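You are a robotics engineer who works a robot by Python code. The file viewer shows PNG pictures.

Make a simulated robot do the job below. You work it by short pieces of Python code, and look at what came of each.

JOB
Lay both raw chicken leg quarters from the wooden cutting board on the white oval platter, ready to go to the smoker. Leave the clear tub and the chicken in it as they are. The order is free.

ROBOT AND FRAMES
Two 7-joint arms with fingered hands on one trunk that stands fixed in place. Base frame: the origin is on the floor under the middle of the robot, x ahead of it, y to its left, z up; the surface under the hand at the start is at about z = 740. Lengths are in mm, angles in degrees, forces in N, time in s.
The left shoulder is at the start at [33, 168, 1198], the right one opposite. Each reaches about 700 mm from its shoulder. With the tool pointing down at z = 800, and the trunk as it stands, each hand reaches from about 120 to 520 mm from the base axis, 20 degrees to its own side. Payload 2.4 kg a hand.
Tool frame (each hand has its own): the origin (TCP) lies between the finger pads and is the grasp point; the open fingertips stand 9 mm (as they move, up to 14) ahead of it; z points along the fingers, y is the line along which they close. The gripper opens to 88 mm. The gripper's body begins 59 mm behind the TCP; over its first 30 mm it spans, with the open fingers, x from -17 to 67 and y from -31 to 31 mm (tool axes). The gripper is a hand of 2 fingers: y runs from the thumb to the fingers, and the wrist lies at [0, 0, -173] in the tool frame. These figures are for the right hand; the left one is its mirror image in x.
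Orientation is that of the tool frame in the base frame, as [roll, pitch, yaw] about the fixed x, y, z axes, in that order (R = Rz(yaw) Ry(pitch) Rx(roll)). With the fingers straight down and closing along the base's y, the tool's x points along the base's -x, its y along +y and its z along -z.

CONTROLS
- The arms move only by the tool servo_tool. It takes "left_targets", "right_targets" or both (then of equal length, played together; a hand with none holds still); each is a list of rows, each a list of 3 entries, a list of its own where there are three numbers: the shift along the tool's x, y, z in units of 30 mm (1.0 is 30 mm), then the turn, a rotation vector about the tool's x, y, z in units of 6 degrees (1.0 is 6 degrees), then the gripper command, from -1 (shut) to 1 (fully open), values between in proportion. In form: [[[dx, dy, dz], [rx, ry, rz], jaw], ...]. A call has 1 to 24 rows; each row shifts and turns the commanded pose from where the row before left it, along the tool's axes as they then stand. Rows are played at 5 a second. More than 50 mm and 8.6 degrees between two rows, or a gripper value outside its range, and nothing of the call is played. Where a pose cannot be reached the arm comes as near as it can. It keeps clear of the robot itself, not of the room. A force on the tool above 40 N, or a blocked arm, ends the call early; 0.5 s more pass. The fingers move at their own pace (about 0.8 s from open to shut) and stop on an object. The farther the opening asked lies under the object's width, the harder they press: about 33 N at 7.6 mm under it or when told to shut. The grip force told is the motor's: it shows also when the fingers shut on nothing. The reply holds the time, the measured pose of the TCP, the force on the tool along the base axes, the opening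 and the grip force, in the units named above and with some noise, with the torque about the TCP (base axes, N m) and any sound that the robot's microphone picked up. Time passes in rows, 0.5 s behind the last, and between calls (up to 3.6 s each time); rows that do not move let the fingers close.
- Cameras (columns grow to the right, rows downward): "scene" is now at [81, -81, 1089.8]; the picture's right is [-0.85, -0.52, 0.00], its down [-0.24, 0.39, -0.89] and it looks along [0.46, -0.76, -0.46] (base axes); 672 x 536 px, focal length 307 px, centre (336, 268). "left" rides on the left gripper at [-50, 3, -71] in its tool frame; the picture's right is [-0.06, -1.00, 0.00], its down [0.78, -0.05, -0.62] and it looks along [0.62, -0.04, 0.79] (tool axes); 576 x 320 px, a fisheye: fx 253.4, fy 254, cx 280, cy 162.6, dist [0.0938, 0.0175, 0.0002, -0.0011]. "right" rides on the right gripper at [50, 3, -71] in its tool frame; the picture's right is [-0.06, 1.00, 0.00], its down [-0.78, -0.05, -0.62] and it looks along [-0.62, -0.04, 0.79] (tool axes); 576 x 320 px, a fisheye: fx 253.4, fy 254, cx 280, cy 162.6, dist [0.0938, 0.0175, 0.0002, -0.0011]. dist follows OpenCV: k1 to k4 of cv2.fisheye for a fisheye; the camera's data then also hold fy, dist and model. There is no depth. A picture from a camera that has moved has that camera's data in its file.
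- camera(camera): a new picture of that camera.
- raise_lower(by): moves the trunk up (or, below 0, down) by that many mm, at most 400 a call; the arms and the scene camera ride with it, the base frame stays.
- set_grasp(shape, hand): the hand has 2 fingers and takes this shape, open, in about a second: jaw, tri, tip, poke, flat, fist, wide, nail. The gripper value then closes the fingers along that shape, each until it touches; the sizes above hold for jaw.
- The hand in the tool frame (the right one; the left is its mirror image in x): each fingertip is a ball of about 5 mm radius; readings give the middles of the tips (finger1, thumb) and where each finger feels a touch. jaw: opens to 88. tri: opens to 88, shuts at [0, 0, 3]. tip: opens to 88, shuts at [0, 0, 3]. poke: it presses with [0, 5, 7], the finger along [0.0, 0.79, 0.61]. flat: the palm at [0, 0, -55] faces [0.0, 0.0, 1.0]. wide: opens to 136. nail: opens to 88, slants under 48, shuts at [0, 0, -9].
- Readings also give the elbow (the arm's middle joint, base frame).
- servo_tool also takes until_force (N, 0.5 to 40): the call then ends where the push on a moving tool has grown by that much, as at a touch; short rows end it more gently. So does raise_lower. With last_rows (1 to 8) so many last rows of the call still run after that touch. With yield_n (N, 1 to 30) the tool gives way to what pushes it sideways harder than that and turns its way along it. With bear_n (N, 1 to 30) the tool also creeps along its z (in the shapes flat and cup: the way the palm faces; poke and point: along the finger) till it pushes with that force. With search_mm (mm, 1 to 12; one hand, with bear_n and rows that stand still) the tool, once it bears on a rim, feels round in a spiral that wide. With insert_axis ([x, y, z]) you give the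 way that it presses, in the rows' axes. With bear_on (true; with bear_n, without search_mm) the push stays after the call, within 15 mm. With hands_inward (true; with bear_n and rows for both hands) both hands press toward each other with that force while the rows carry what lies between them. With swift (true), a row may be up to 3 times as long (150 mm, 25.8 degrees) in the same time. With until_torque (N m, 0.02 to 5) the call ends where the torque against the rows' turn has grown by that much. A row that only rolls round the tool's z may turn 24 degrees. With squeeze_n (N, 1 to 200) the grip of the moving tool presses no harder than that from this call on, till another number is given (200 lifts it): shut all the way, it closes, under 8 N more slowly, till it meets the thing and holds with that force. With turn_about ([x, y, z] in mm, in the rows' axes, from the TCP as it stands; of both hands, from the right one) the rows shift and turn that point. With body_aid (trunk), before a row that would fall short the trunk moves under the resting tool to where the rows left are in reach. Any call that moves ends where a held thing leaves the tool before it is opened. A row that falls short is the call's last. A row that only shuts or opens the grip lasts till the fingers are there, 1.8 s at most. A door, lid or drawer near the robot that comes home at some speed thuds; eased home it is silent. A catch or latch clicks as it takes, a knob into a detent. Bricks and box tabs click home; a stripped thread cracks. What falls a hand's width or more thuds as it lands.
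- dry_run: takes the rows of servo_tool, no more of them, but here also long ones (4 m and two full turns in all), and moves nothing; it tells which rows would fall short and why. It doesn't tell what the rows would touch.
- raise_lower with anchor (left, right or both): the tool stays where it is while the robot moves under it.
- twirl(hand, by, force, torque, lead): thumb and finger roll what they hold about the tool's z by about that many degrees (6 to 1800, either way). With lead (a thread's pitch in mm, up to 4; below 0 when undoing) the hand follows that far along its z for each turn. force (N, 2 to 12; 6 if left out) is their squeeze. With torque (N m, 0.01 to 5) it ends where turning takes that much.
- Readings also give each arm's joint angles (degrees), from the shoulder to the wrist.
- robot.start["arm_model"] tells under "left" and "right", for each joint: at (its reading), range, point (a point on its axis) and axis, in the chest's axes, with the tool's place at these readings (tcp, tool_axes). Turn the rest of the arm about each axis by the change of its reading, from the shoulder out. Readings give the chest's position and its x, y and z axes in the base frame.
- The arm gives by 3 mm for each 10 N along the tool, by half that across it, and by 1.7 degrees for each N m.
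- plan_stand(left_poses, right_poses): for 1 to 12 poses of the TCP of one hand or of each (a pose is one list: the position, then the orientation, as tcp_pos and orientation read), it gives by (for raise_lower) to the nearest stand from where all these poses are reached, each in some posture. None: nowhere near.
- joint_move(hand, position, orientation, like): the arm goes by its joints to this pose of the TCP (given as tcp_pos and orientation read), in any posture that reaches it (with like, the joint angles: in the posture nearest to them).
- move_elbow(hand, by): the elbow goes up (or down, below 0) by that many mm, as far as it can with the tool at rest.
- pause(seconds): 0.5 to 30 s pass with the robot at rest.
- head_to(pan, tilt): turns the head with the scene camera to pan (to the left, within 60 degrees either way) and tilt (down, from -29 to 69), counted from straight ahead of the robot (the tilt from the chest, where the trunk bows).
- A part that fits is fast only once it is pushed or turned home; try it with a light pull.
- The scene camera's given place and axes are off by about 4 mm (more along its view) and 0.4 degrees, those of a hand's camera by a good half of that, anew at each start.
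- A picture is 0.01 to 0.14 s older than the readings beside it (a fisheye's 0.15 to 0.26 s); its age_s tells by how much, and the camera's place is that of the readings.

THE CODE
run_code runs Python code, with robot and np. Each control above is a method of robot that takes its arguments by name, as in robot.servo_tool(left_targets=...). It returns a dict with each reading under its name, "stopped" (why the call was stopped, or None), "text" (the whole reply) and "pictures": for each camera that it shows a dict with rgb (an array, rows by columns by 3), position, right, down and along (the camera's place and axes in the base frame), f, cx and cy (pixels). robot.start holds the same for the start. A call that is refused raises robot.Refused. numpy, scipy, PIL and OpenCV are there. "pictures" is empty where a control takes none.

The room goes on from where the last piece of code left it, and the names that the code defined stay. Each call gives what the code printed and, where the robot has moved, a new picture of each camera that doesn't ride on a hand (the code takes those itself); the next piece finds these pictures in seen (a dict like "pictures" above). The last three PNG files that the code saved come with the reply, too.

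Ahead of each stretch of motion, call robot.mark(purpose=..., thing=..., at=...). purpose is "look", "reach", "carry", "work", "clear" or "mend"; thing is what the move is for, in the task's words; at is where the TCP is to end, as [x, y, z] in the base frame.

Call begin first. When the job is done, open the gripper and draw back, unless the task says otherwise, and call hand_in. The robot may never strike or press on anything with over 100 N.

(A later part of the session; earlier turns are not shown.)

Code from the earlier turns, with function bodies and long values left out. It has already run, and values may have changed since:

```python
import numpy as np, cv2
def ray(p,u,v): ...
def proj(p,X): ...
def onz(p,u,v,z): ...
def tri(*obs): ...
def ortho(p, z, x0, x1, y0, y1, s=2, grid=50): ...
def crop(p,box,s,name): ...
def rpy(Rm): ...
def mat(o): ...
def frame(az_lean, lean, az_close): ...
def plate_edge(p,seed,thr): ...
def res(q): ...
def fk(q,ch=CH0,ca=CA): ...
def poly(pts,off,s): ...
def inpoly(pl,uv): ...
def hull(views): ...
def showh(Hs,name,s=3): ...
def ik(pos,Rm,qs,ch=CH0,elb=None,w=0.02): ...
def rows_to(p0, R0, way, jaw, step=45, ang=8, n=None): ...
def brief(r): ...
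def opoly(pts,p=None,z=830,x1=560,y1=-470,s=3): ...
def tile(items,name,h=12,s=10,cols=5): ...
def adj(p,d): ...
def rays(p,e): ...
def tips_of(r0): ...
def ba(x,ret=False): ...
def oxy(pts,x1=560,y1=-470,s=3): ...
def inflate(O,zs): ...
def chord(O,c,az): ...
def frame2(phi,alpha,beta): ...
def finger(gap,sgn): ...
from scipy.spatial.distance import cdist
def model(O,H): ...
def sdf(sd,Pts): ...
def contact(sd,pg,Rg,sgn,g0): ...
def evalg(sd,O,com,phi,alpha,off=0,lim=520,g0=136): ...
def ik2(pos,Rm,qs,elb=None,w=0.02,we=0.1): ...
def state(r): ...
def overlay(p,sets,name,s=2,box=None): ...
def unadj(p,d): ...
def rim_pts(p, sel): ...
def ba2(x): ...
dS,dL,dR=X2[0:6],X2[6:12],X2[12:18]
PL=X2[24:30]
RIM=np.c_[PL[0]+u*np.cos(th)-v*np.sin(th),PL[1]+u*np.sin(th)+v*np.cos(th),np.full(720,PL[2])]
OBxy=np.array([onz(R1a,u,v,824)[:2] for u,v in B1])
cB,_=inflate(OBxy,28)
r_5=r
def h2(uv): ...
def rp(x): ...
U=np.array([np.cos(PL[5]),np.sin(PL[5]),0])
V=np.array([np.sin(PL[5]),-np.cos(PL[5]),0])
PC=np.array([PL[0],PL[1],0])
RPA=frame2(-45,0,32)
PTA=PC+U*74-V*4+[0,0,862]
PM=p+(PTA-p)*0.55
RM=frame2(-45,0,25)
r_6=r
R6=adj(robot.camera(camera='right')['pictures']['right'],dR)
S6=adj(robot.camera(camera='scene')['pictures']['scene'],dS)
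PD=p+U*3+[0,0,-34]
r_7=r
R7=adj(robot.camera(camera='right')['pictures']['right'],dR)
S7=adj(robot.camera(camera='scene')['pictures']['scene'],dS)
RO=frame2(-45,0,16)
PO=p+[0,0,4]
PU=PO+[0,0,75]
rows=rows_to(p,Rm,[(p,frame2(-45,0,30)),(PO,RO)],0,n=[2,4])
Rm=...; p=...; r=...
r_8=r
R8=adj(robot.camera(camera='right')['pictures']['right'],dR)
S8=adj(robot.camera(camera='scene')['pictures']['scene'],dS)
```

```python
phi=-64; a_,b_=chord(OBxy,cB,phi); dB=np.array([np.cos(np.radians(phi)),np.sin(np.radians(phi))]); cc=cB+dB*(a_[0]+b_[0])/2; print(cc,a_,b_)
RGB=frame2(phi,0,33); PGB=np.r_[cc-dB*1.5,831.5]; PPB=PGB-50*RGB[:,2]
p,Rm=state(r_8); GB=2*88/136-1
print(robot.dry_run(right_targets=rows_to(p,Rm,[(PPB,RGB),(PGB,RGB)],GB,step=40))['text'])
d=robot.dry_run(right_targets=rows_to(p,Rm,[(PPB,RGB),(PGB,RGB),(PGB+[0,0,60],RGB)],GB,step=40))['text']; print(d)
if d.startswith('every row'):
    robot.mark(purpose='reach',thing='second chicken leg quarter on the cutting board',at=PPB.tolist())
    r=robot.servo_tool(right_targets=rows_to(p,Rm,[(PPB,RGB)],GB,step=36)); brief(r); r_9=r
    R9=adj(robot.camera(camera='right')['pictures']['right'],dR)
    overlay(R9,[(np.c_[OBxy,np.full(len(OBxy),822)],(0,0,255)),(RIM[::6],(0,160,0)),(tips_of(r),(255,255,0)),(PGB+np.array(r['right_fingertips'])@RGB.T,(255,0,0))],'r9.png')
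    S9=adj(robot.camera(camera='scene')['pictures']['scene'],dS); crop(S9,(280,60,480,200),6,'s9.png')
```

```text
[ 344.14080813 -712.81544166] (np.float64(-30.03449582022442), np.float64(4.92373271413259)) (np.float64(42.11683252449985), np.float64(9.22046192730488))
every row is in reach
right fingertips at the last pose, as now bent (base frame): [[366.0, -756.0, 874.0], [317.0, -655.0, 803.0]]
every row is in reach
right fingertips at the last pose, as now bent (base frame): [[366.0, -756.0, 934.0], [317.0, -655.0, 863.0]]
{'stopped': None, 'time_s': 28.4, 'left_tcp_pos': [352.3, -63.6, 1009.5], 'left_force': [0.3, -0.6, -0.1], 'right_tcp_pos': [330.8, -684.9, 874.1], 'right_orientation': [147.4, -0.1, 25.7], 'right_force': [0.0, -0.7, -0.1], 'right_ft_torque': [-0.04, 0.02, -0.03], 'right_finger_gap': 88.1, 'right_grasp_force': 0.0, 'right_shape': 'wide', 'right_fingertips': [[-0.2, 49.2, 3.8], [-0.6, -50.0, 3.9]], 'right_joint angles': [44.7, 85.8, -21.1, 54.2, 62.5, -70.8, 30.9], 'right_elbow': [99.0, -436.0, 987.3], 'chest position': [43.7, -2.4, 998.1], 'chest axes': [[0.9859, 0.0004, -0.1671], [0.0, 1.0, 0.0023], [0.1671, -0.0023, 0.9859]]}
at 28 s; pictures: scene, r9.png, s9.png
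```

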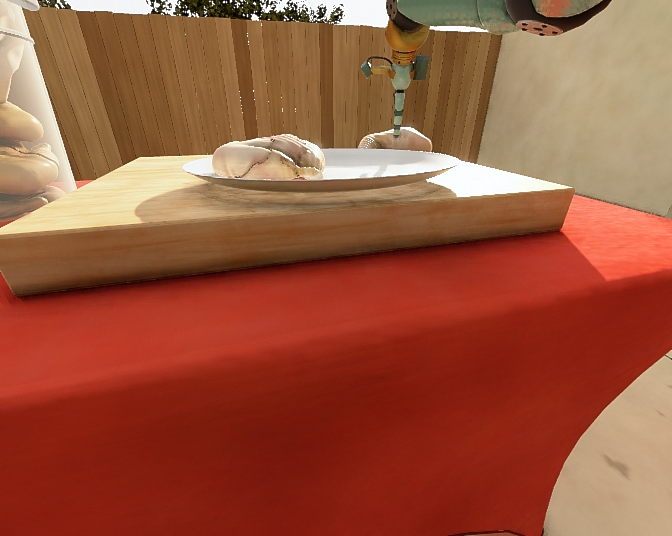

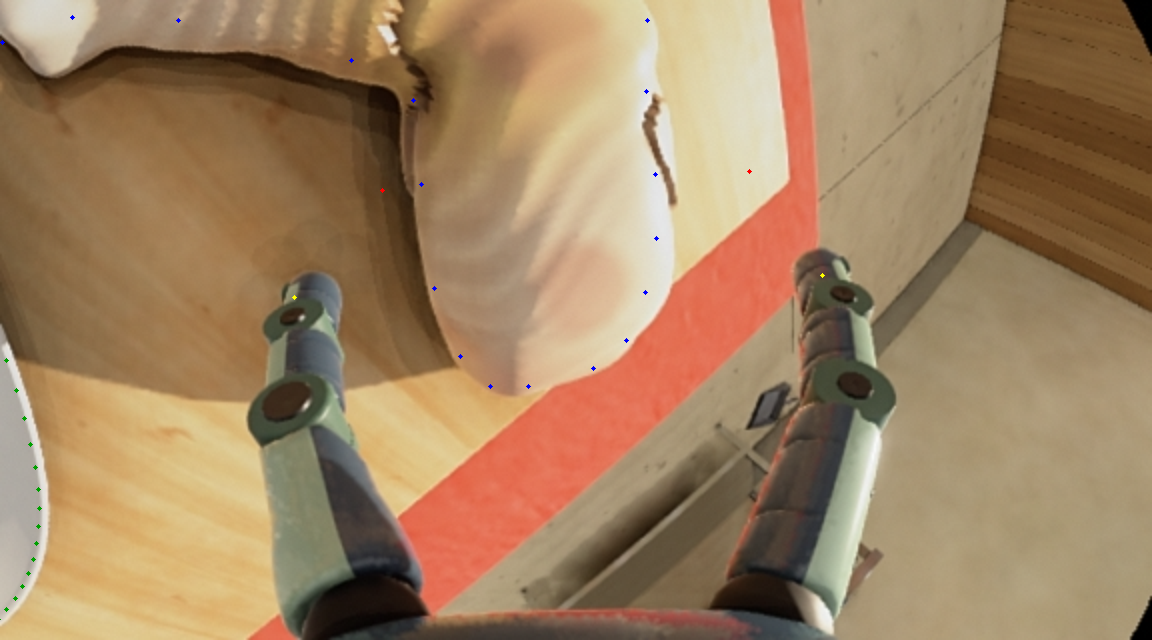

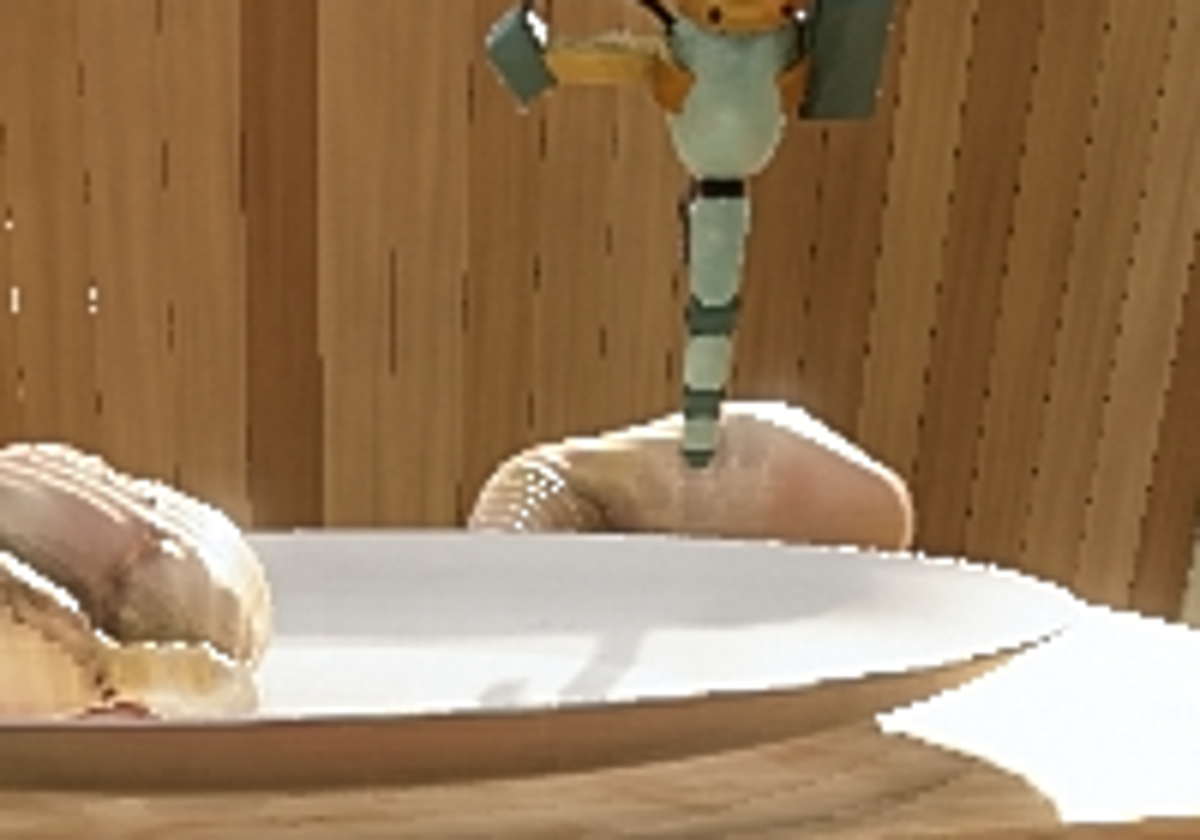

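```python
p,Rm=state(r_9); PGB2=PGB+np.r_[dB*0.5,0.5]
robot.mark(purpose='reach',thing='second chicken leg quarter on the cutting board',at=PGB2.tolist())
r=robot.servo_tool(right_targets=rows_to(p,Rm,[(PGB2,RGB)],GB,step=11),until_force=6); brief(r)
if r['stopped'] is None and np.linalg.norm(np.array(r['right_tcp_pos'])-PGB2)<6:
    r=robot.servo_tool(right_targets=[[[0,0,0],[0,0,0],-1]]*4,squeeze_n=18); brief(r)
r_10=r
R10=adj(robot.camera(camera='right')['pictures']['right'],dR); crop(R10,(0,0,576,320),2,'r10.png')
S10=adj(robot.camera(camera='scene')['pictures']['scene'],dS); crop(S10,(280,60,480,200),6,'s10.png')
```

```text
{'stopped': "stopped in row 5 (right hand): the force on the tool changed by as much as was asked; the commanded pose now lies on the row's line, as far along as the tool got", 'time_s': 31.3, 'left_tcp_pos': [352.4, -63.6, 1009.4], 'left_force': [-0.5, -0.5, 0.2], 'right_tcp_pos': [343.6, -712.4, 832.1], 'right_orientation': [147.2, -0.1, 25.8], 'right_force': [-0.3, 0.7, 1.6], 'right_ft_torque': [0.07, 0.06, -0.01], 'right_finger_gap': 88.1, 'right_grasp_force': 0.0, 'right_shape': 'wide', 'right_fingertips': [[-0.2, 49.2, 3.8], [-0.6, -50.0, 3.9]], 'right_touch': [None, [0.2, -54.2, 6.9]], 'right_joint angles': [65.8, 71.6, -23.3, 30.5, 46.6, -65.6, 16.0], 'right_elbow': [153.5, -420.7, 963.2], 'chest position': [43.9, -2.0, 998.1], 'chest axes': [[0.9859, 0.0004, -0.1673], [-0.0001, 1.0, 0.0019], [0.1673, -0.0019, 0.9859]]}
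at 31 s; pictures: scene, r10.png, s10.png
```

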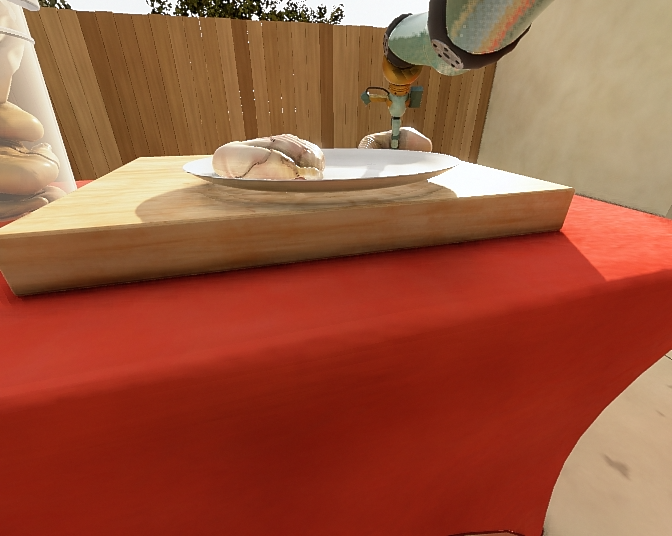

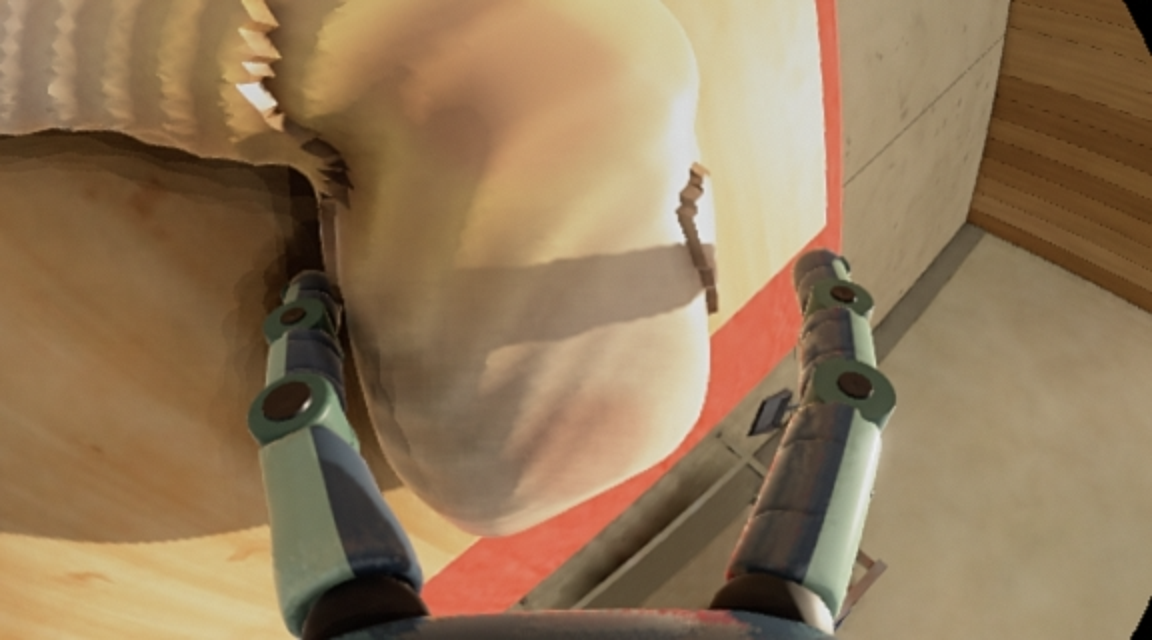

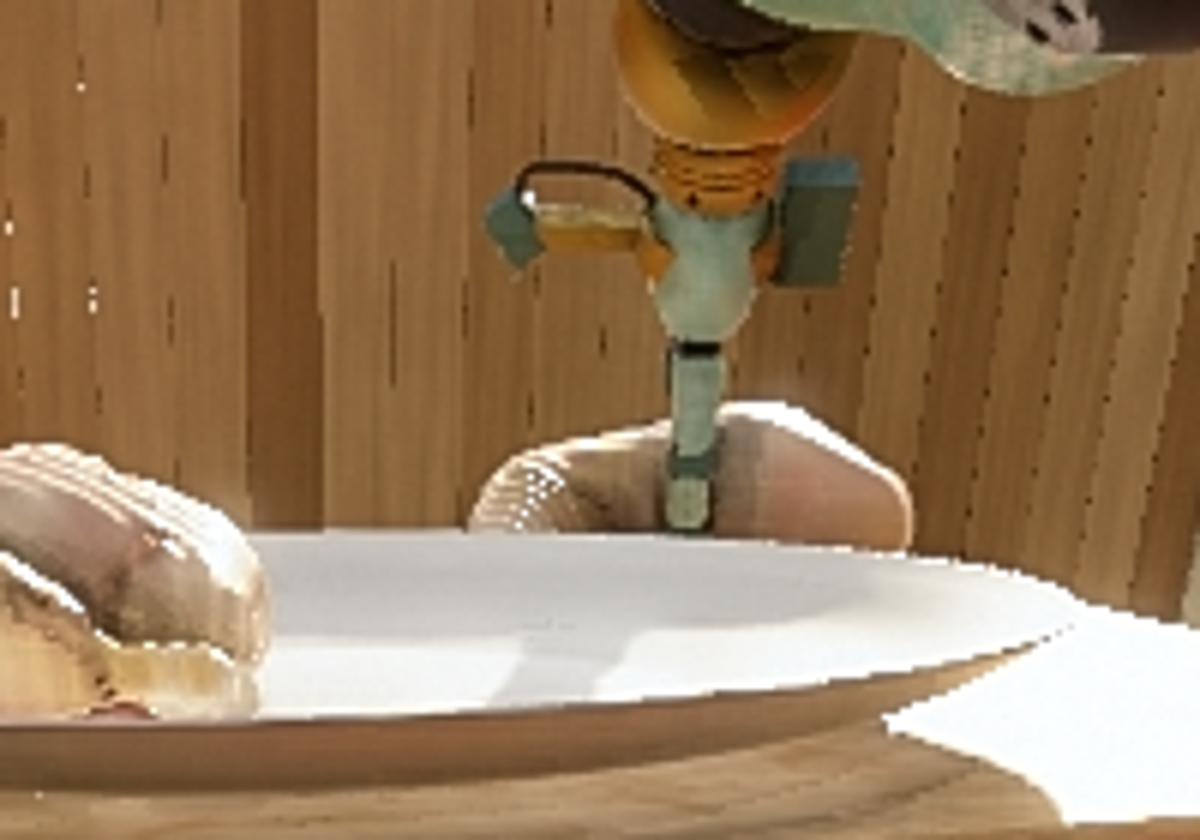

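```python
robot.mark(purpose='reach',thing='second chicken leg quarter on the cutting board',at=r_10['right_tcp_pos'])
r=robot.servo_tool(right_targets=[[[0,0,0],[0,0,0],-1]]*4,squeeze_n=20); brief(r); r_11=r
R11=adj(robot.camera(camera='right')['pictures']['right'],dR); crop(R11,(0,0,576,320),2,'r11.png')
S11=adj(robot.camera(camera='scene')['pictures']['scene'],dS); crop(S11,(280,60,480,200),6,'s11.png')
```

```text
{'stopped': None, 'time_s': 33.6, 'left_tcp_pos': [352.3, -63.6, 1009.5], 'left_force': [0.4, 0.7, -0.3], 'right_tcp_pos': [345.3, -711.8, 831.3], 'right_orientation': [147.0, -0.1, 26.4], 'right_force': [-0.4, 0.4, 0.8], 'right_mean force': [-0.35, 0.34, 0.33], 'right_ft_torque': [-0.04, -0.06, 0.01], 'right_finger_gap': 57.2, 'right_grasp_force': 20.8, 'right_shape': 'wide', 'right_fingertips': [[0.1, 30.4, 3.4], [-0.5, -41.1, 3.3]], 'right_joint angles': [65.4, 71.6, -23.2, 30.6, 46.9, -65.3, 15.5], 'right_elbow': [153.5, -420.7, 963.2], 'chest position': [43.9, -2.4, 998.1], 'chest axes': [[0.9859, 0.0004, -0.1673], [0.0, 1.0, 0.0023], [0.1673, -0.0022, 0.9859]]}
at 34 s; pictures: scene, r11.png, s11.png
```

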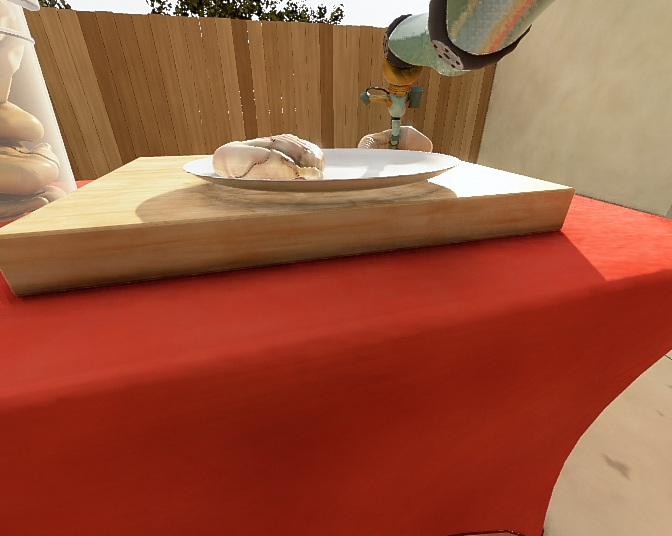

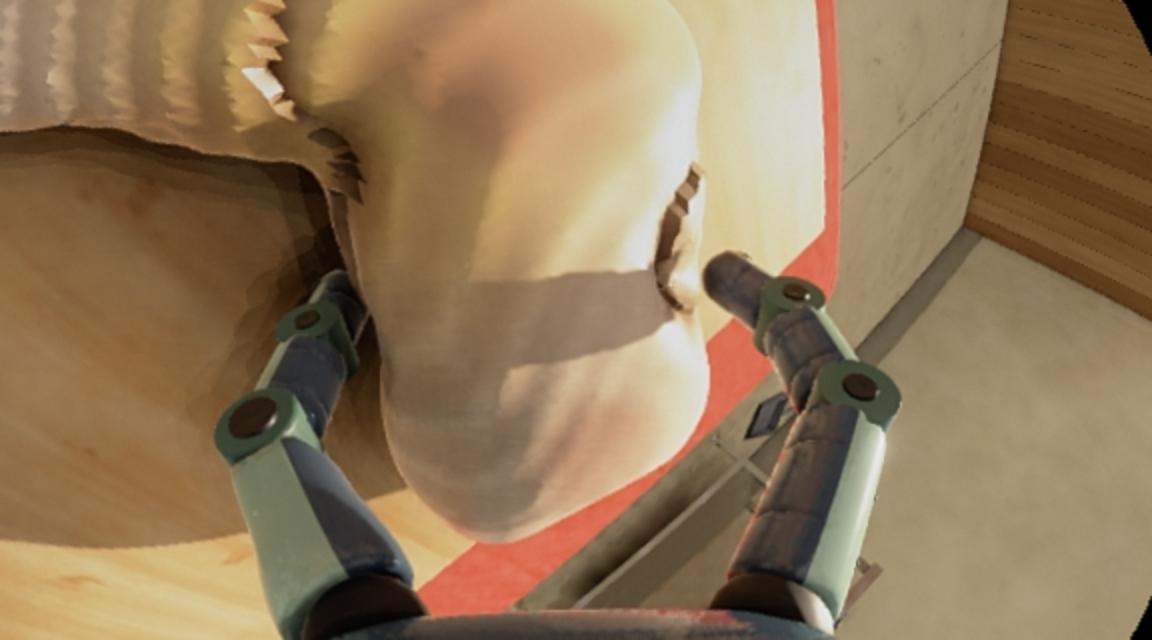

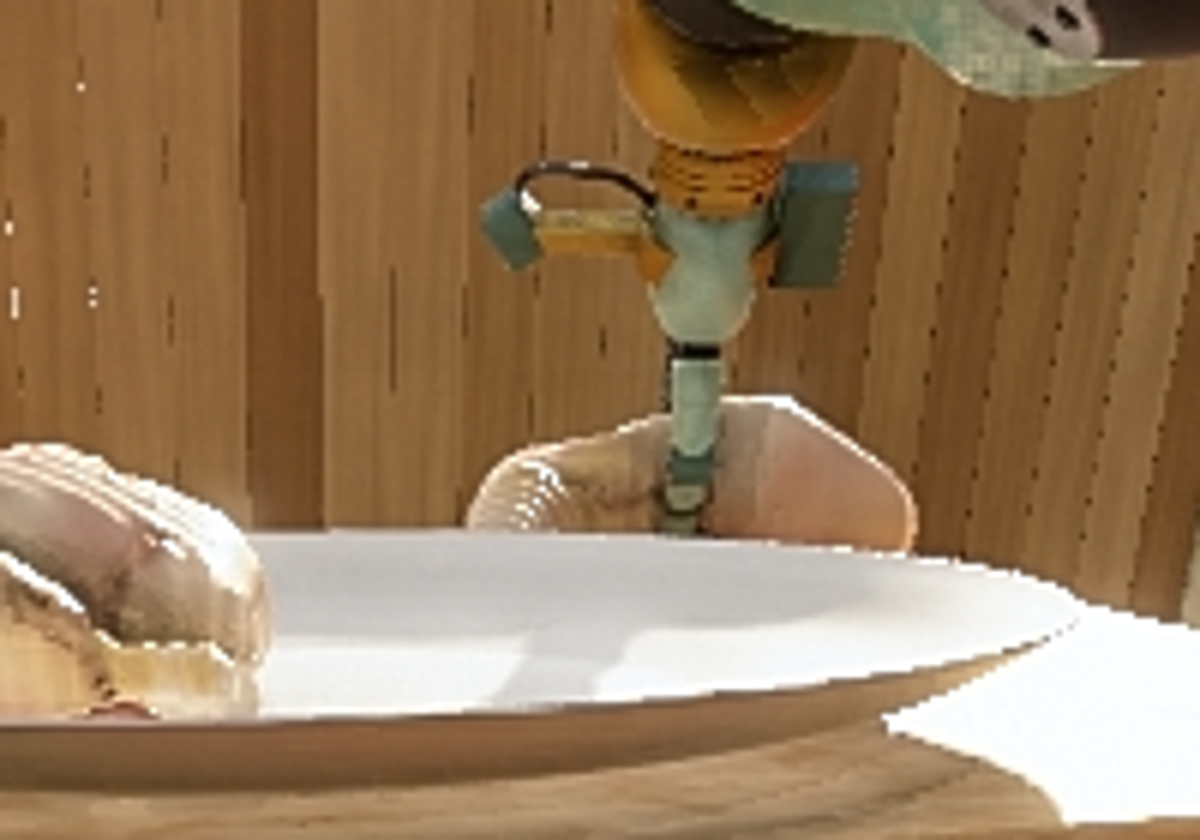

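```python
p,Rm=state(r_11); PUP=p+np.r_[-dB*4,70]
robot.mark(purpose='carry',thing='second chicken leg quarter to the platter',at=PUP.tolist())
r=robot.servo_tool(right_targets=rows_to(p,Rm,[(p+[0,0,12],Rm),(PUP,Rm)],-1,n=[2,4])); brief(r); r_12=r
R12=adj(robot.camera(camera='right')['pictures']['right'],dR); crop(R12,(0,0,576,320),2,'r12.png')
S12=adj(robot.camera(camera='scene')['pictures']['scene'],dS); crop(S12,(280,40,480,200),6,'s12.png')
```

```text
{'stopped': None, 'time_s': 36.0, 'left_tcp_pos': [352.4, -63.8, 1009.5], 'left_force': [0.4, 0.0, -0.1], 'right_tcp_pos': [343.1, -708.3, 903.4], 'right_orientation': [147.0, -0.1, 26.4], 'right_force': [-0.7, 0.1, -4.6], 'right_ft_torque': [0.03, -0.02, 0.01], 'right_finger_gap': 25.1, 'right_grasp_force': 19.8, 'right_shape': 'wide', 'right_fingertips': [[0.6, 12.7, 3.0], [0.3, -21.1, 1.4]], 'right_joint angles': [82.8, 72.0, -25.8, 32.1, 37.4, -76.2, 12.5], 'right_elbow': [160.1, -420.8, 991.6], 'chest position': [45.6, -4.1, 998.9], 'chest axes': [[0.9858, 0.0005, -0.1677], [0.0, 1.0, 0.003], [0.1677, -0.0029, 0.9858]]}
at 36 s; pictures: scene, r12.png, s12.png
```

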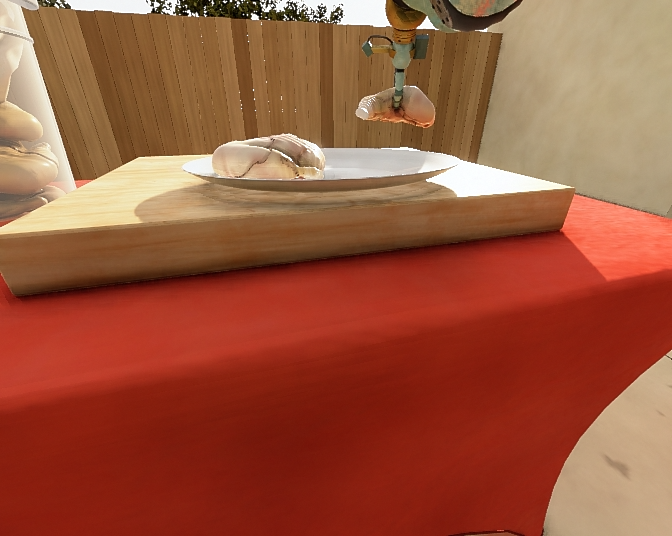

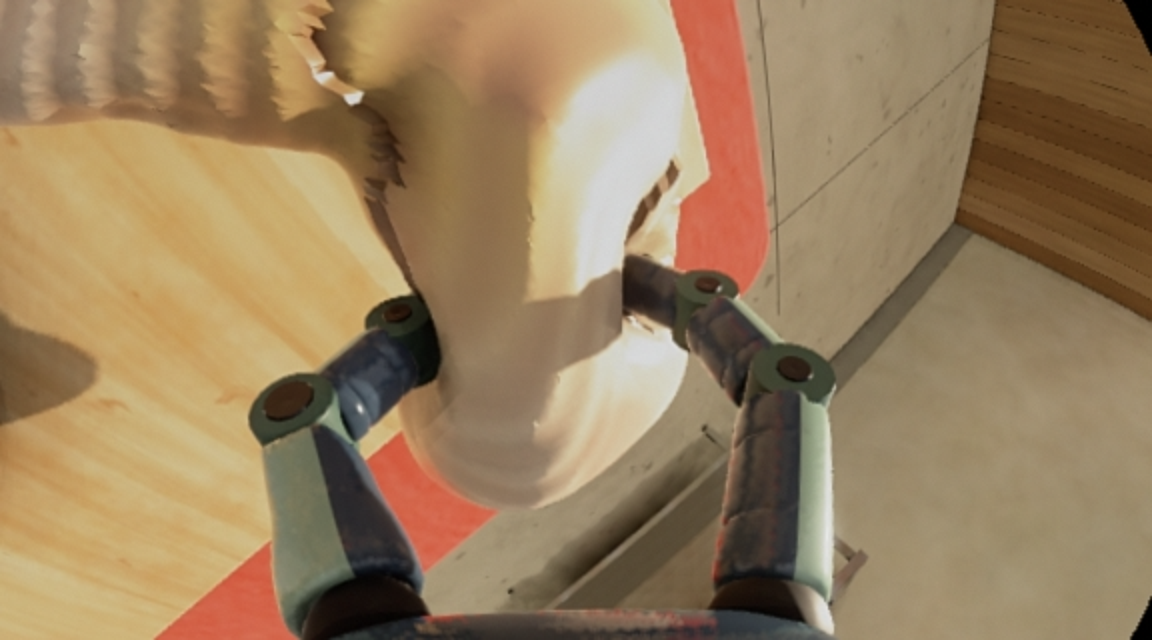

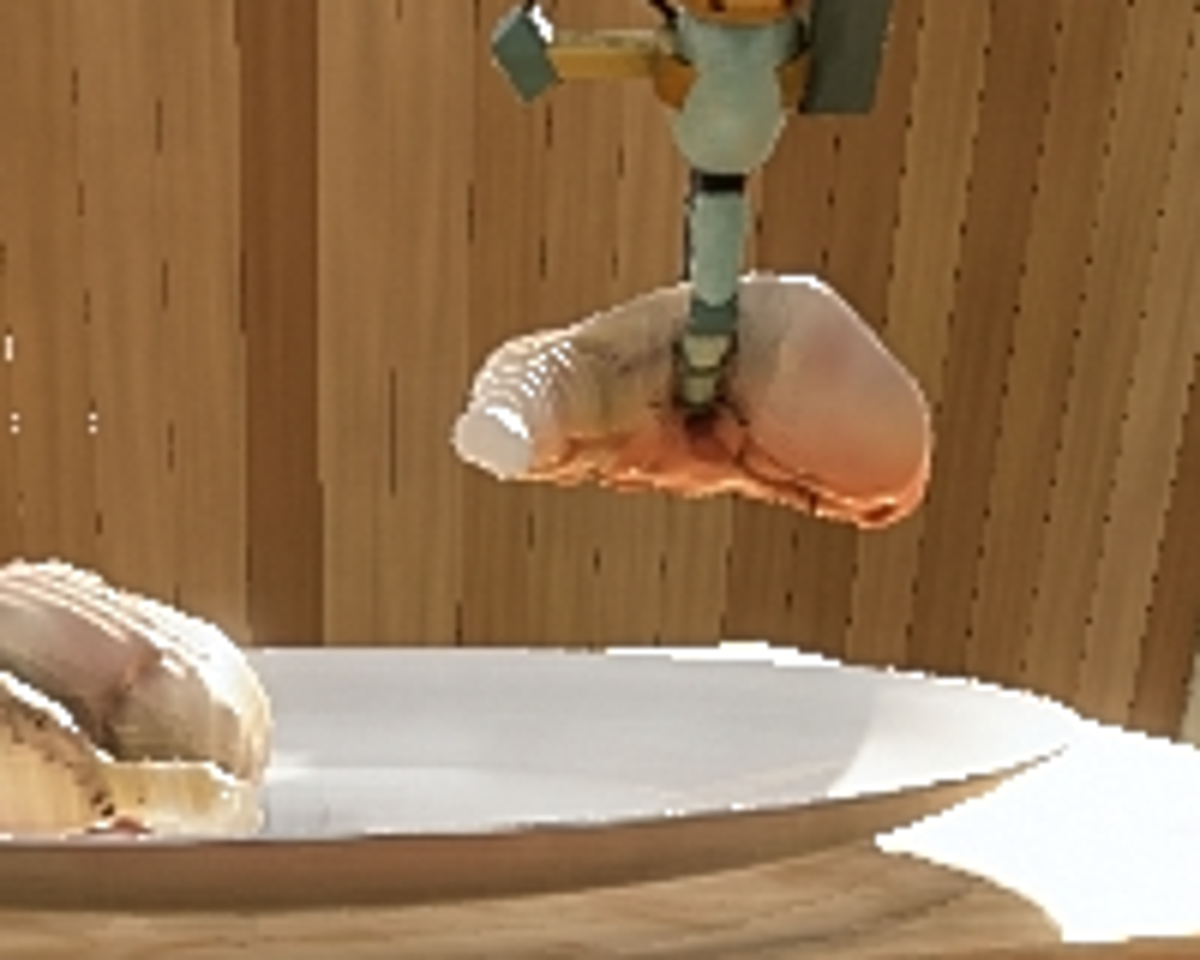

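```python
A8=np.array([onz(R8,*h2(k),z)[:2] for k,z in [((325,70),828),((330,170),825),((352,235),820),((348,305),815),((380,323),815),((408,305),815),((445,305),822),((480,327),822),((560,334),822),((600,310),824),((635,240),826),((640,170),828),((635,70),830)]])
def uv_(P): P=np.atleast_2d(P)[:,:2]-PC[:2]; return np.c_[P@U[:2],P@V[:2]]
print(uv_(A8).round())
def dense(O,closed=True):
    return np.concatenate([np.linspace(a,b,6) for a,b in zip(O,np.roll(O,-1,0))][:None if closed else -1])
A8d=dense(A8,False); Bl=OBxy-np.array([345,-712.]); best=[]
for dphi in range(0,45,5):
    c,s=np.cos(np.radians(dphi)),np.sin(np.radians(dphi)); Bq=Bl@np.array([[c,s],[-s,c]])
    bb=None
    for u in range(-100,-50,2):
        for v in range(-10,50,2):
            t=(PC+U*u+V*v)[:2]; Q=Bq+t; w=uv_(Q)
            if (np.hypot(w[:,0]/PL[3],w[:,1]/PL[4])>1).any(): continue
            dr=cdist(Q,RIM[::4,:2]).min(); da=cdist(dense(Q),A8d).min()
            if w[:,0].max()>25: continue
            sc=min(dr-10,da)
            if bb is None or sc>bb[0]: bb=(round(sc),dphi,u,v,round(dr),round(da))
    print(bb)
```

```text
[[108. -47.]
 [ 79. -53.]
 [ 54. -53.]
 [ 25. -63.]
 [ 15. -53.]
 [ 20. -41.]
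 [ 21. -27.]
 [  8. -16.]
 [ -3.  15.]
 [  6.  31.]
 [ 36.  45.]
 [ 64.  45.]
 [ 97.  42.]]
(4, 0, -82, -4, 14, 5)
(7, 5, -80, 4, 18, 7)
(9, 10, -76, -4, 20, 9)
(9, 15, -76, 4, 21, 9)
(9, 20, -76, 8, 19, 11)
(7, 25, -72, 12, 18, 7)
(6, 30, -70, 16, 16, 6)
(5, 35, -68, 18, 15, 6)
(3, 40, -64, 20, 13, 3)
at 36 s; pictures: none, as the robot has not moved
```

```python
p,Rm=state(r_12); RPB=frame2(-44,0,33); PTB=PC+U*(-77)+V*9+[0,0,876]; print(PTB)
PM=p+(PTB-p)*0.6; PM[2]=898
rows=rows_to(p,Rm,[(PM,frame2(-51,0,33)),(PTB,RPB)],-1,step=26); d=robot.dry_run(right_targets=rows)['text']; print(d)
if d.startswith('every row'):
    robot.mark(purpose='carry',thing='second chicken leg quarter to the platter',at=PTB.tolist())
    r=robot.servo_tool(right_targets=rows); brief(r); r_13=r
    R13=adj(robot.camera(camera='right')['pictures']['right'],dR); crop(R13,(0,0,576,320),2,'r13.png')
    S13=adj(robot.camera(camera='scene')['pictures']['scene'],dS); crop(S13,(150,40,480,220),4,'s13.png')
    L13=adj(robot.camera(camera='left')['pictures']['left'],dL); crop(L13,(376,0,576,200),5,'l13.png')
```

```text
[ 272.17090571 -496.89532645  876.        ]
every row is in reach
right fingertips at the last pose, as now bent (base frame): [[282.0, -505.0, 880.0], [261.0, -484.0, 862.0]]
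{'stopped': None, 'time_s': 39.2, 'left_tcp_pos': [352.4, -63.7, 1009.4], 'left_force': [0.1, -0.1, -0.4], 'right_tcp_pos': [273.2, -496.5, 875.3], 'right_orientation': [147.1, 0.1, 45.7], 'right_force': [0.4, -0.4, -4.5], 'right_ft_torque': [0.03, 0.03, -0.01], 'right_finger_gap': 22.6, 'right_grasp_force': 20.3, 'right_shape': 'wide', 'right_fingertips': [[0.4, 12.1, 2.9], [0.4, -20.4, 1.8]], 'right_joint angles': [53.3, 128.1, -60.5, 123.0, 77.4, -46.9, 59.9], 'right_elbow': [-29.7, -394.0, 1108.3], 'chest position': [44.7, -2.9, 994.2], 'chest axes': [[0.9855, 0.0004, -0.1694], [0.0, 1.0, 0.0023], [0.1694, -0.0023, 0.9855]]}
at 39 s; pictures: scene, r13.png, s13.png, l13.png
```

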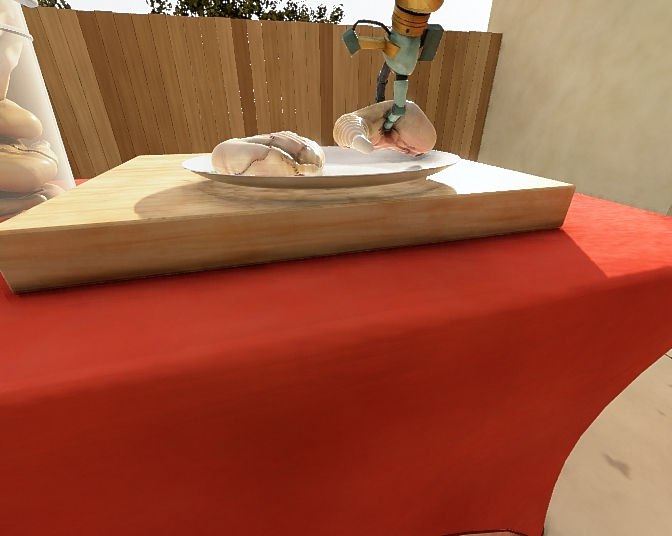

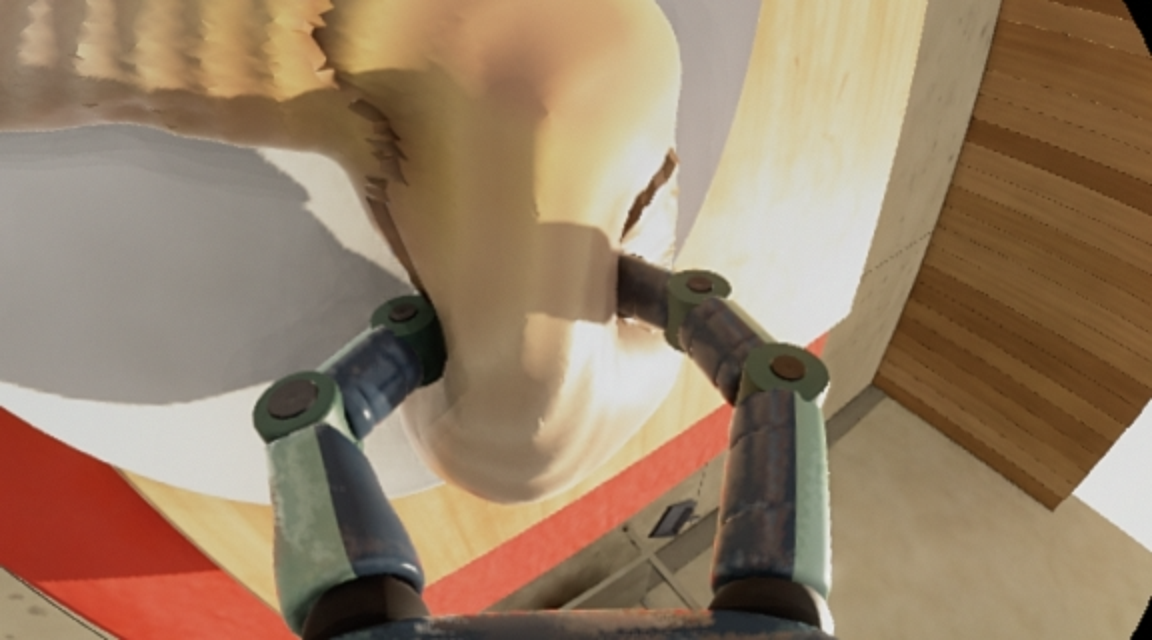

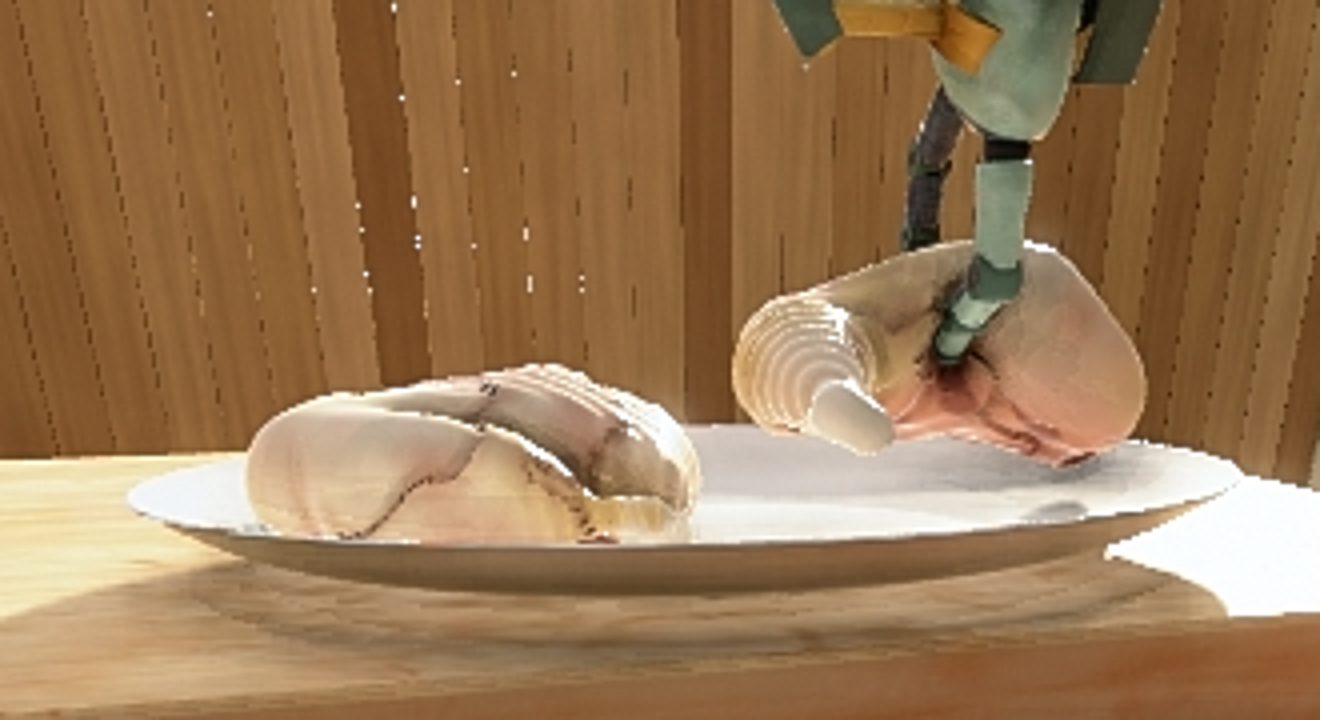

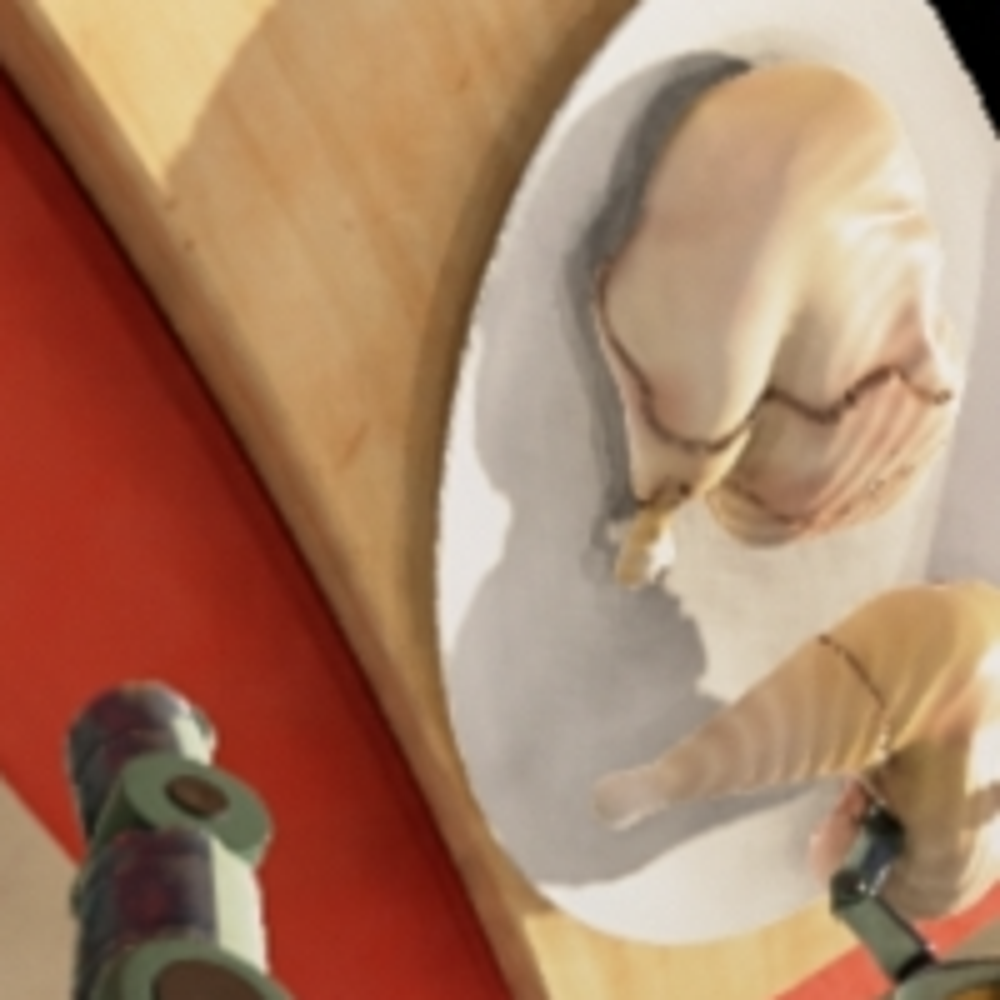

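```python
p,Rm=state(r_13); PD=p+U*4+V*2+[0,0,-40]
robot.mark(purpose='carry',thing='second chicken leg quarter onto the platter',at=PD.tolist())
r=robot.servo_tool(right_targets=rows_to(p,Rm,[(PD,Rm)],-1,step=5),until_force=4); brief(r); r_14=r
R14=adj(robot.camera(camera='right')['pictures']['right'],dR); crop(R14,(0,0,576,320),2,'r14.png')
S14=adj(robot.camera(camera='scene')['pictures']['scene'],dS); crop(S14,(150,40,480,220),4,'s14.png')
L14=adj(robot.camera(camera='left')['pictures']['left'],dL); crop(L14,(376,0,576,200),5,'l14.png')
```

```text
{'stopped': "stopped in row 9 (right hand): the force on the tool changed by as much as was asked; the commanded pose now lies on the row's line, as far along as the tool got", 'time_s': 41.5, 'left_tcp_pos': [352.3, -63.7, 1009.4], 'left_force': [0.2, -0.3, 0.3], 'right_tcp_pos': [277.0, -493.6, 847.5], 'right_orientation': [147.1, 0.1, 45.8], 'right_force': [-0.3, 0.3, -0.6], 'right_ft_torque': [-0.06, -0.03, -0.01], 'right_finger_gap': 22.3, 'right_grasp_force': 19.2, 'right_shape': 'wide', 'right_fingertips': [[0.4, 12.1, 2.9], [0.1, -19.4, 2.2]], 'right_joint angles': [52.4, 124.9, -64.7, 123.3, 69.6, -44.5, 65.8], 'right_elbow': [-21.6, -400.1, 1095.7], 'chest position': [44.6, -2.4, 994.2], 'chest axes': [[0.9856, 0.0003, -0.1693], [0.0, 1.0, 0.0018], [0.1693, -0.0018, 0.9856]]}
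at 41 s; pictures: scene, r14.png, s14.png, l14.png
```

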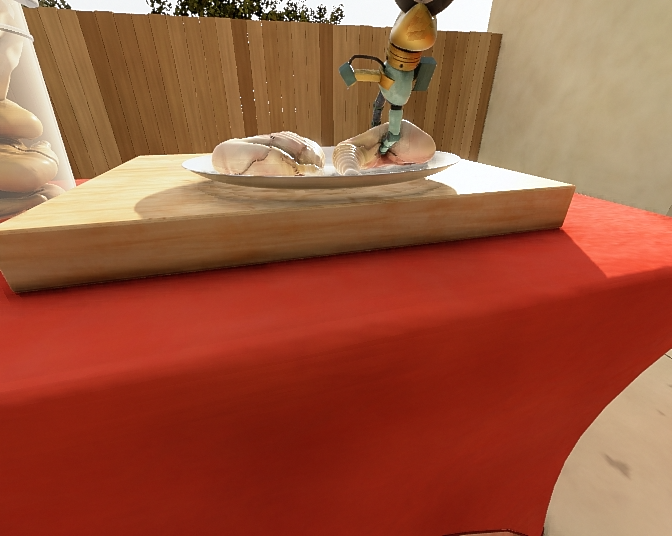

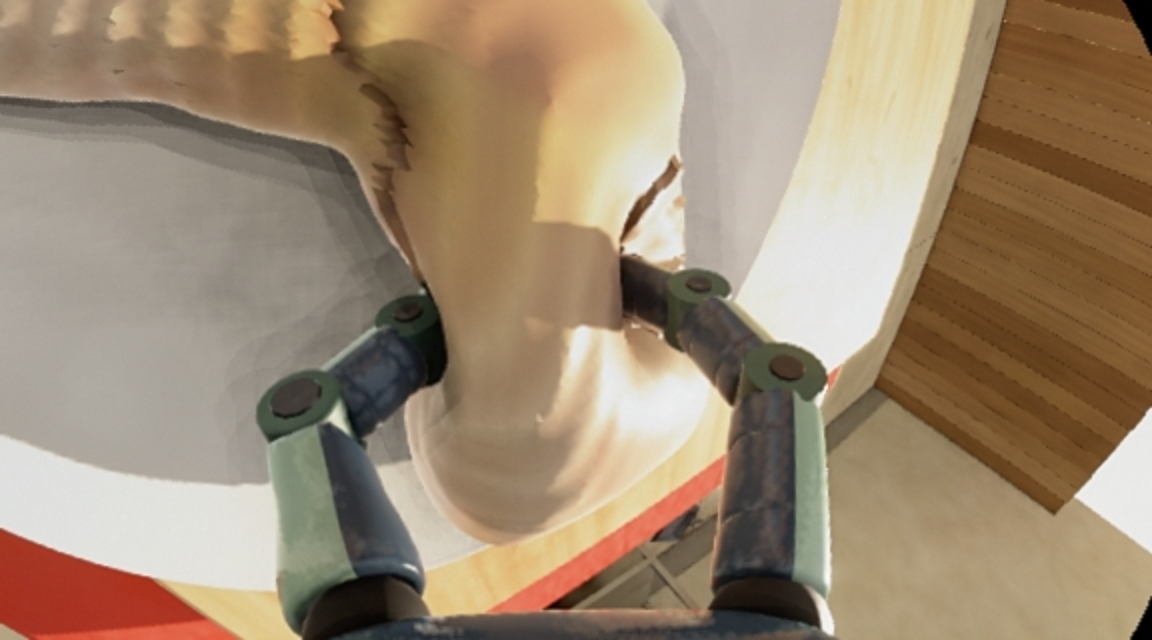

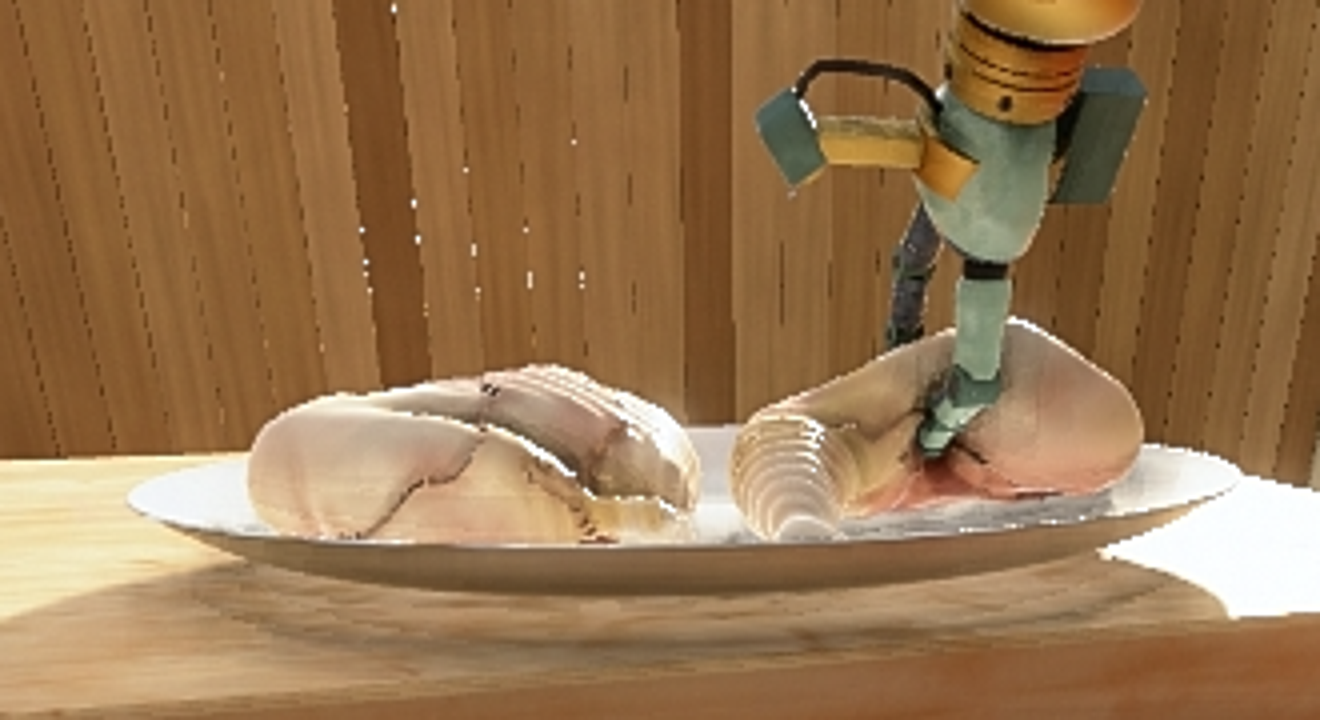

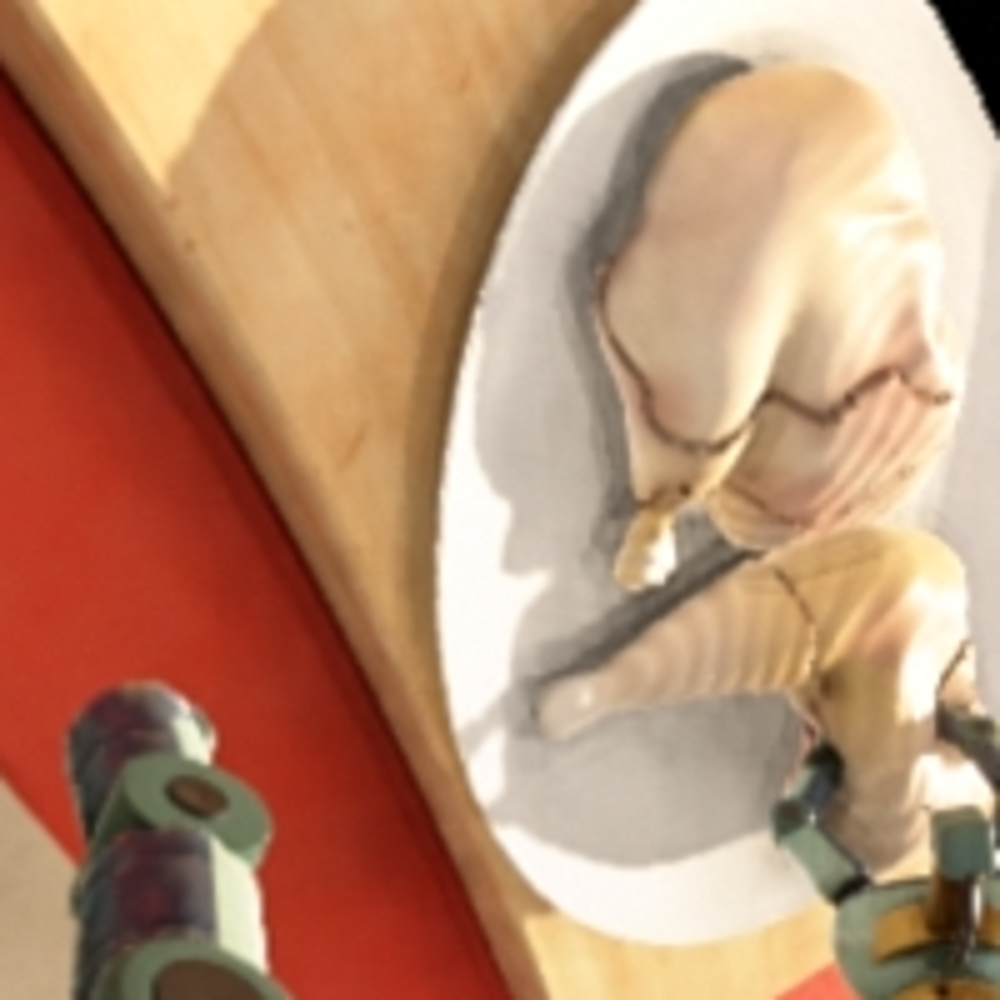

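```python
p,Rm=state(r_14); P1=p+[0,0,-4]; RO=frame2(-44,0,28); P2=P1-45*RO[:,2]; P3=P2+[0,0,95]-V*15
robot.mark(purpose='clear',thing='second chicken leg quarter on the platter',at=P3.tolist())
rows=rows_to(p,Rm,[(P1,RO)],0,n=[5])
for row,g in zip(rows,(36,52,68,84,98)): row[2]=2*g/136-1
r=robot.servo_tool(right_targets=rows); brief(r)
if r['stopped'] is None and r['right_finger_gap']>92 and np.linalg.norm(r['right_force'])<2.5:
    p,Rm=state(r); r=robot.servo_tool(right_targets=rows_to(p,Rm,[(P2,RO),(P3,RO)],2*98/136-1,n=[3,4])); brief(r)
r_15=r
R15=adj(robot.camera(camera='right')['pictures']['right'],dR); crop(R15,(0,0,576,320),2,'r15.png')
S15=adj(robot.camera(camera='scene')['pictures']['scene'],dS); crop(S15,(150,40,480,220),4,'s15.png')
L15=adj(robot.camera(camera='left')['pictures']['left'],dL); crop(L15,(376,0,576,200),5,'l15.png')
```

```text
{'stopped': None, 'time_s': 42.9, 'left_tcp_pos': [352.3, -63.6, 1009.4], 'left_force': [0.7, 0.0, -0.7], 'right_tcp_pos': [277.1, -493.9, 842.0], 'right_orientation': [151.9, 0.1, 45.7], 'right_force': [0.6, -0.3, -1.3], 'right_ft_torque': [0.01, 0.01, -0.01], 'right_finger_gap': 91.6, 'right_grasp_force': 0.1, 'right_shape': 'wide', 'right_fingertips': [[0.2, 54.0, 1.1], [0.3, -55.5, -0.2]], 'right_joint angles': [50.7, 123.4, -62.5, 119.8, 78.1, -46.8, 59.0], 'right_elbow': [-12.4, -406.1, 1097.2], 'chest position': [44.5, -2.5, 994.3], 'chest axes': [[0.9856, 0.0003, -0.1693], [0.0, 1.0, 0.0019], [0.1693, -0.0019, 0.9856]]}
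at 43 s; pictures: scene, r15.png, s15.png, l15.png
```

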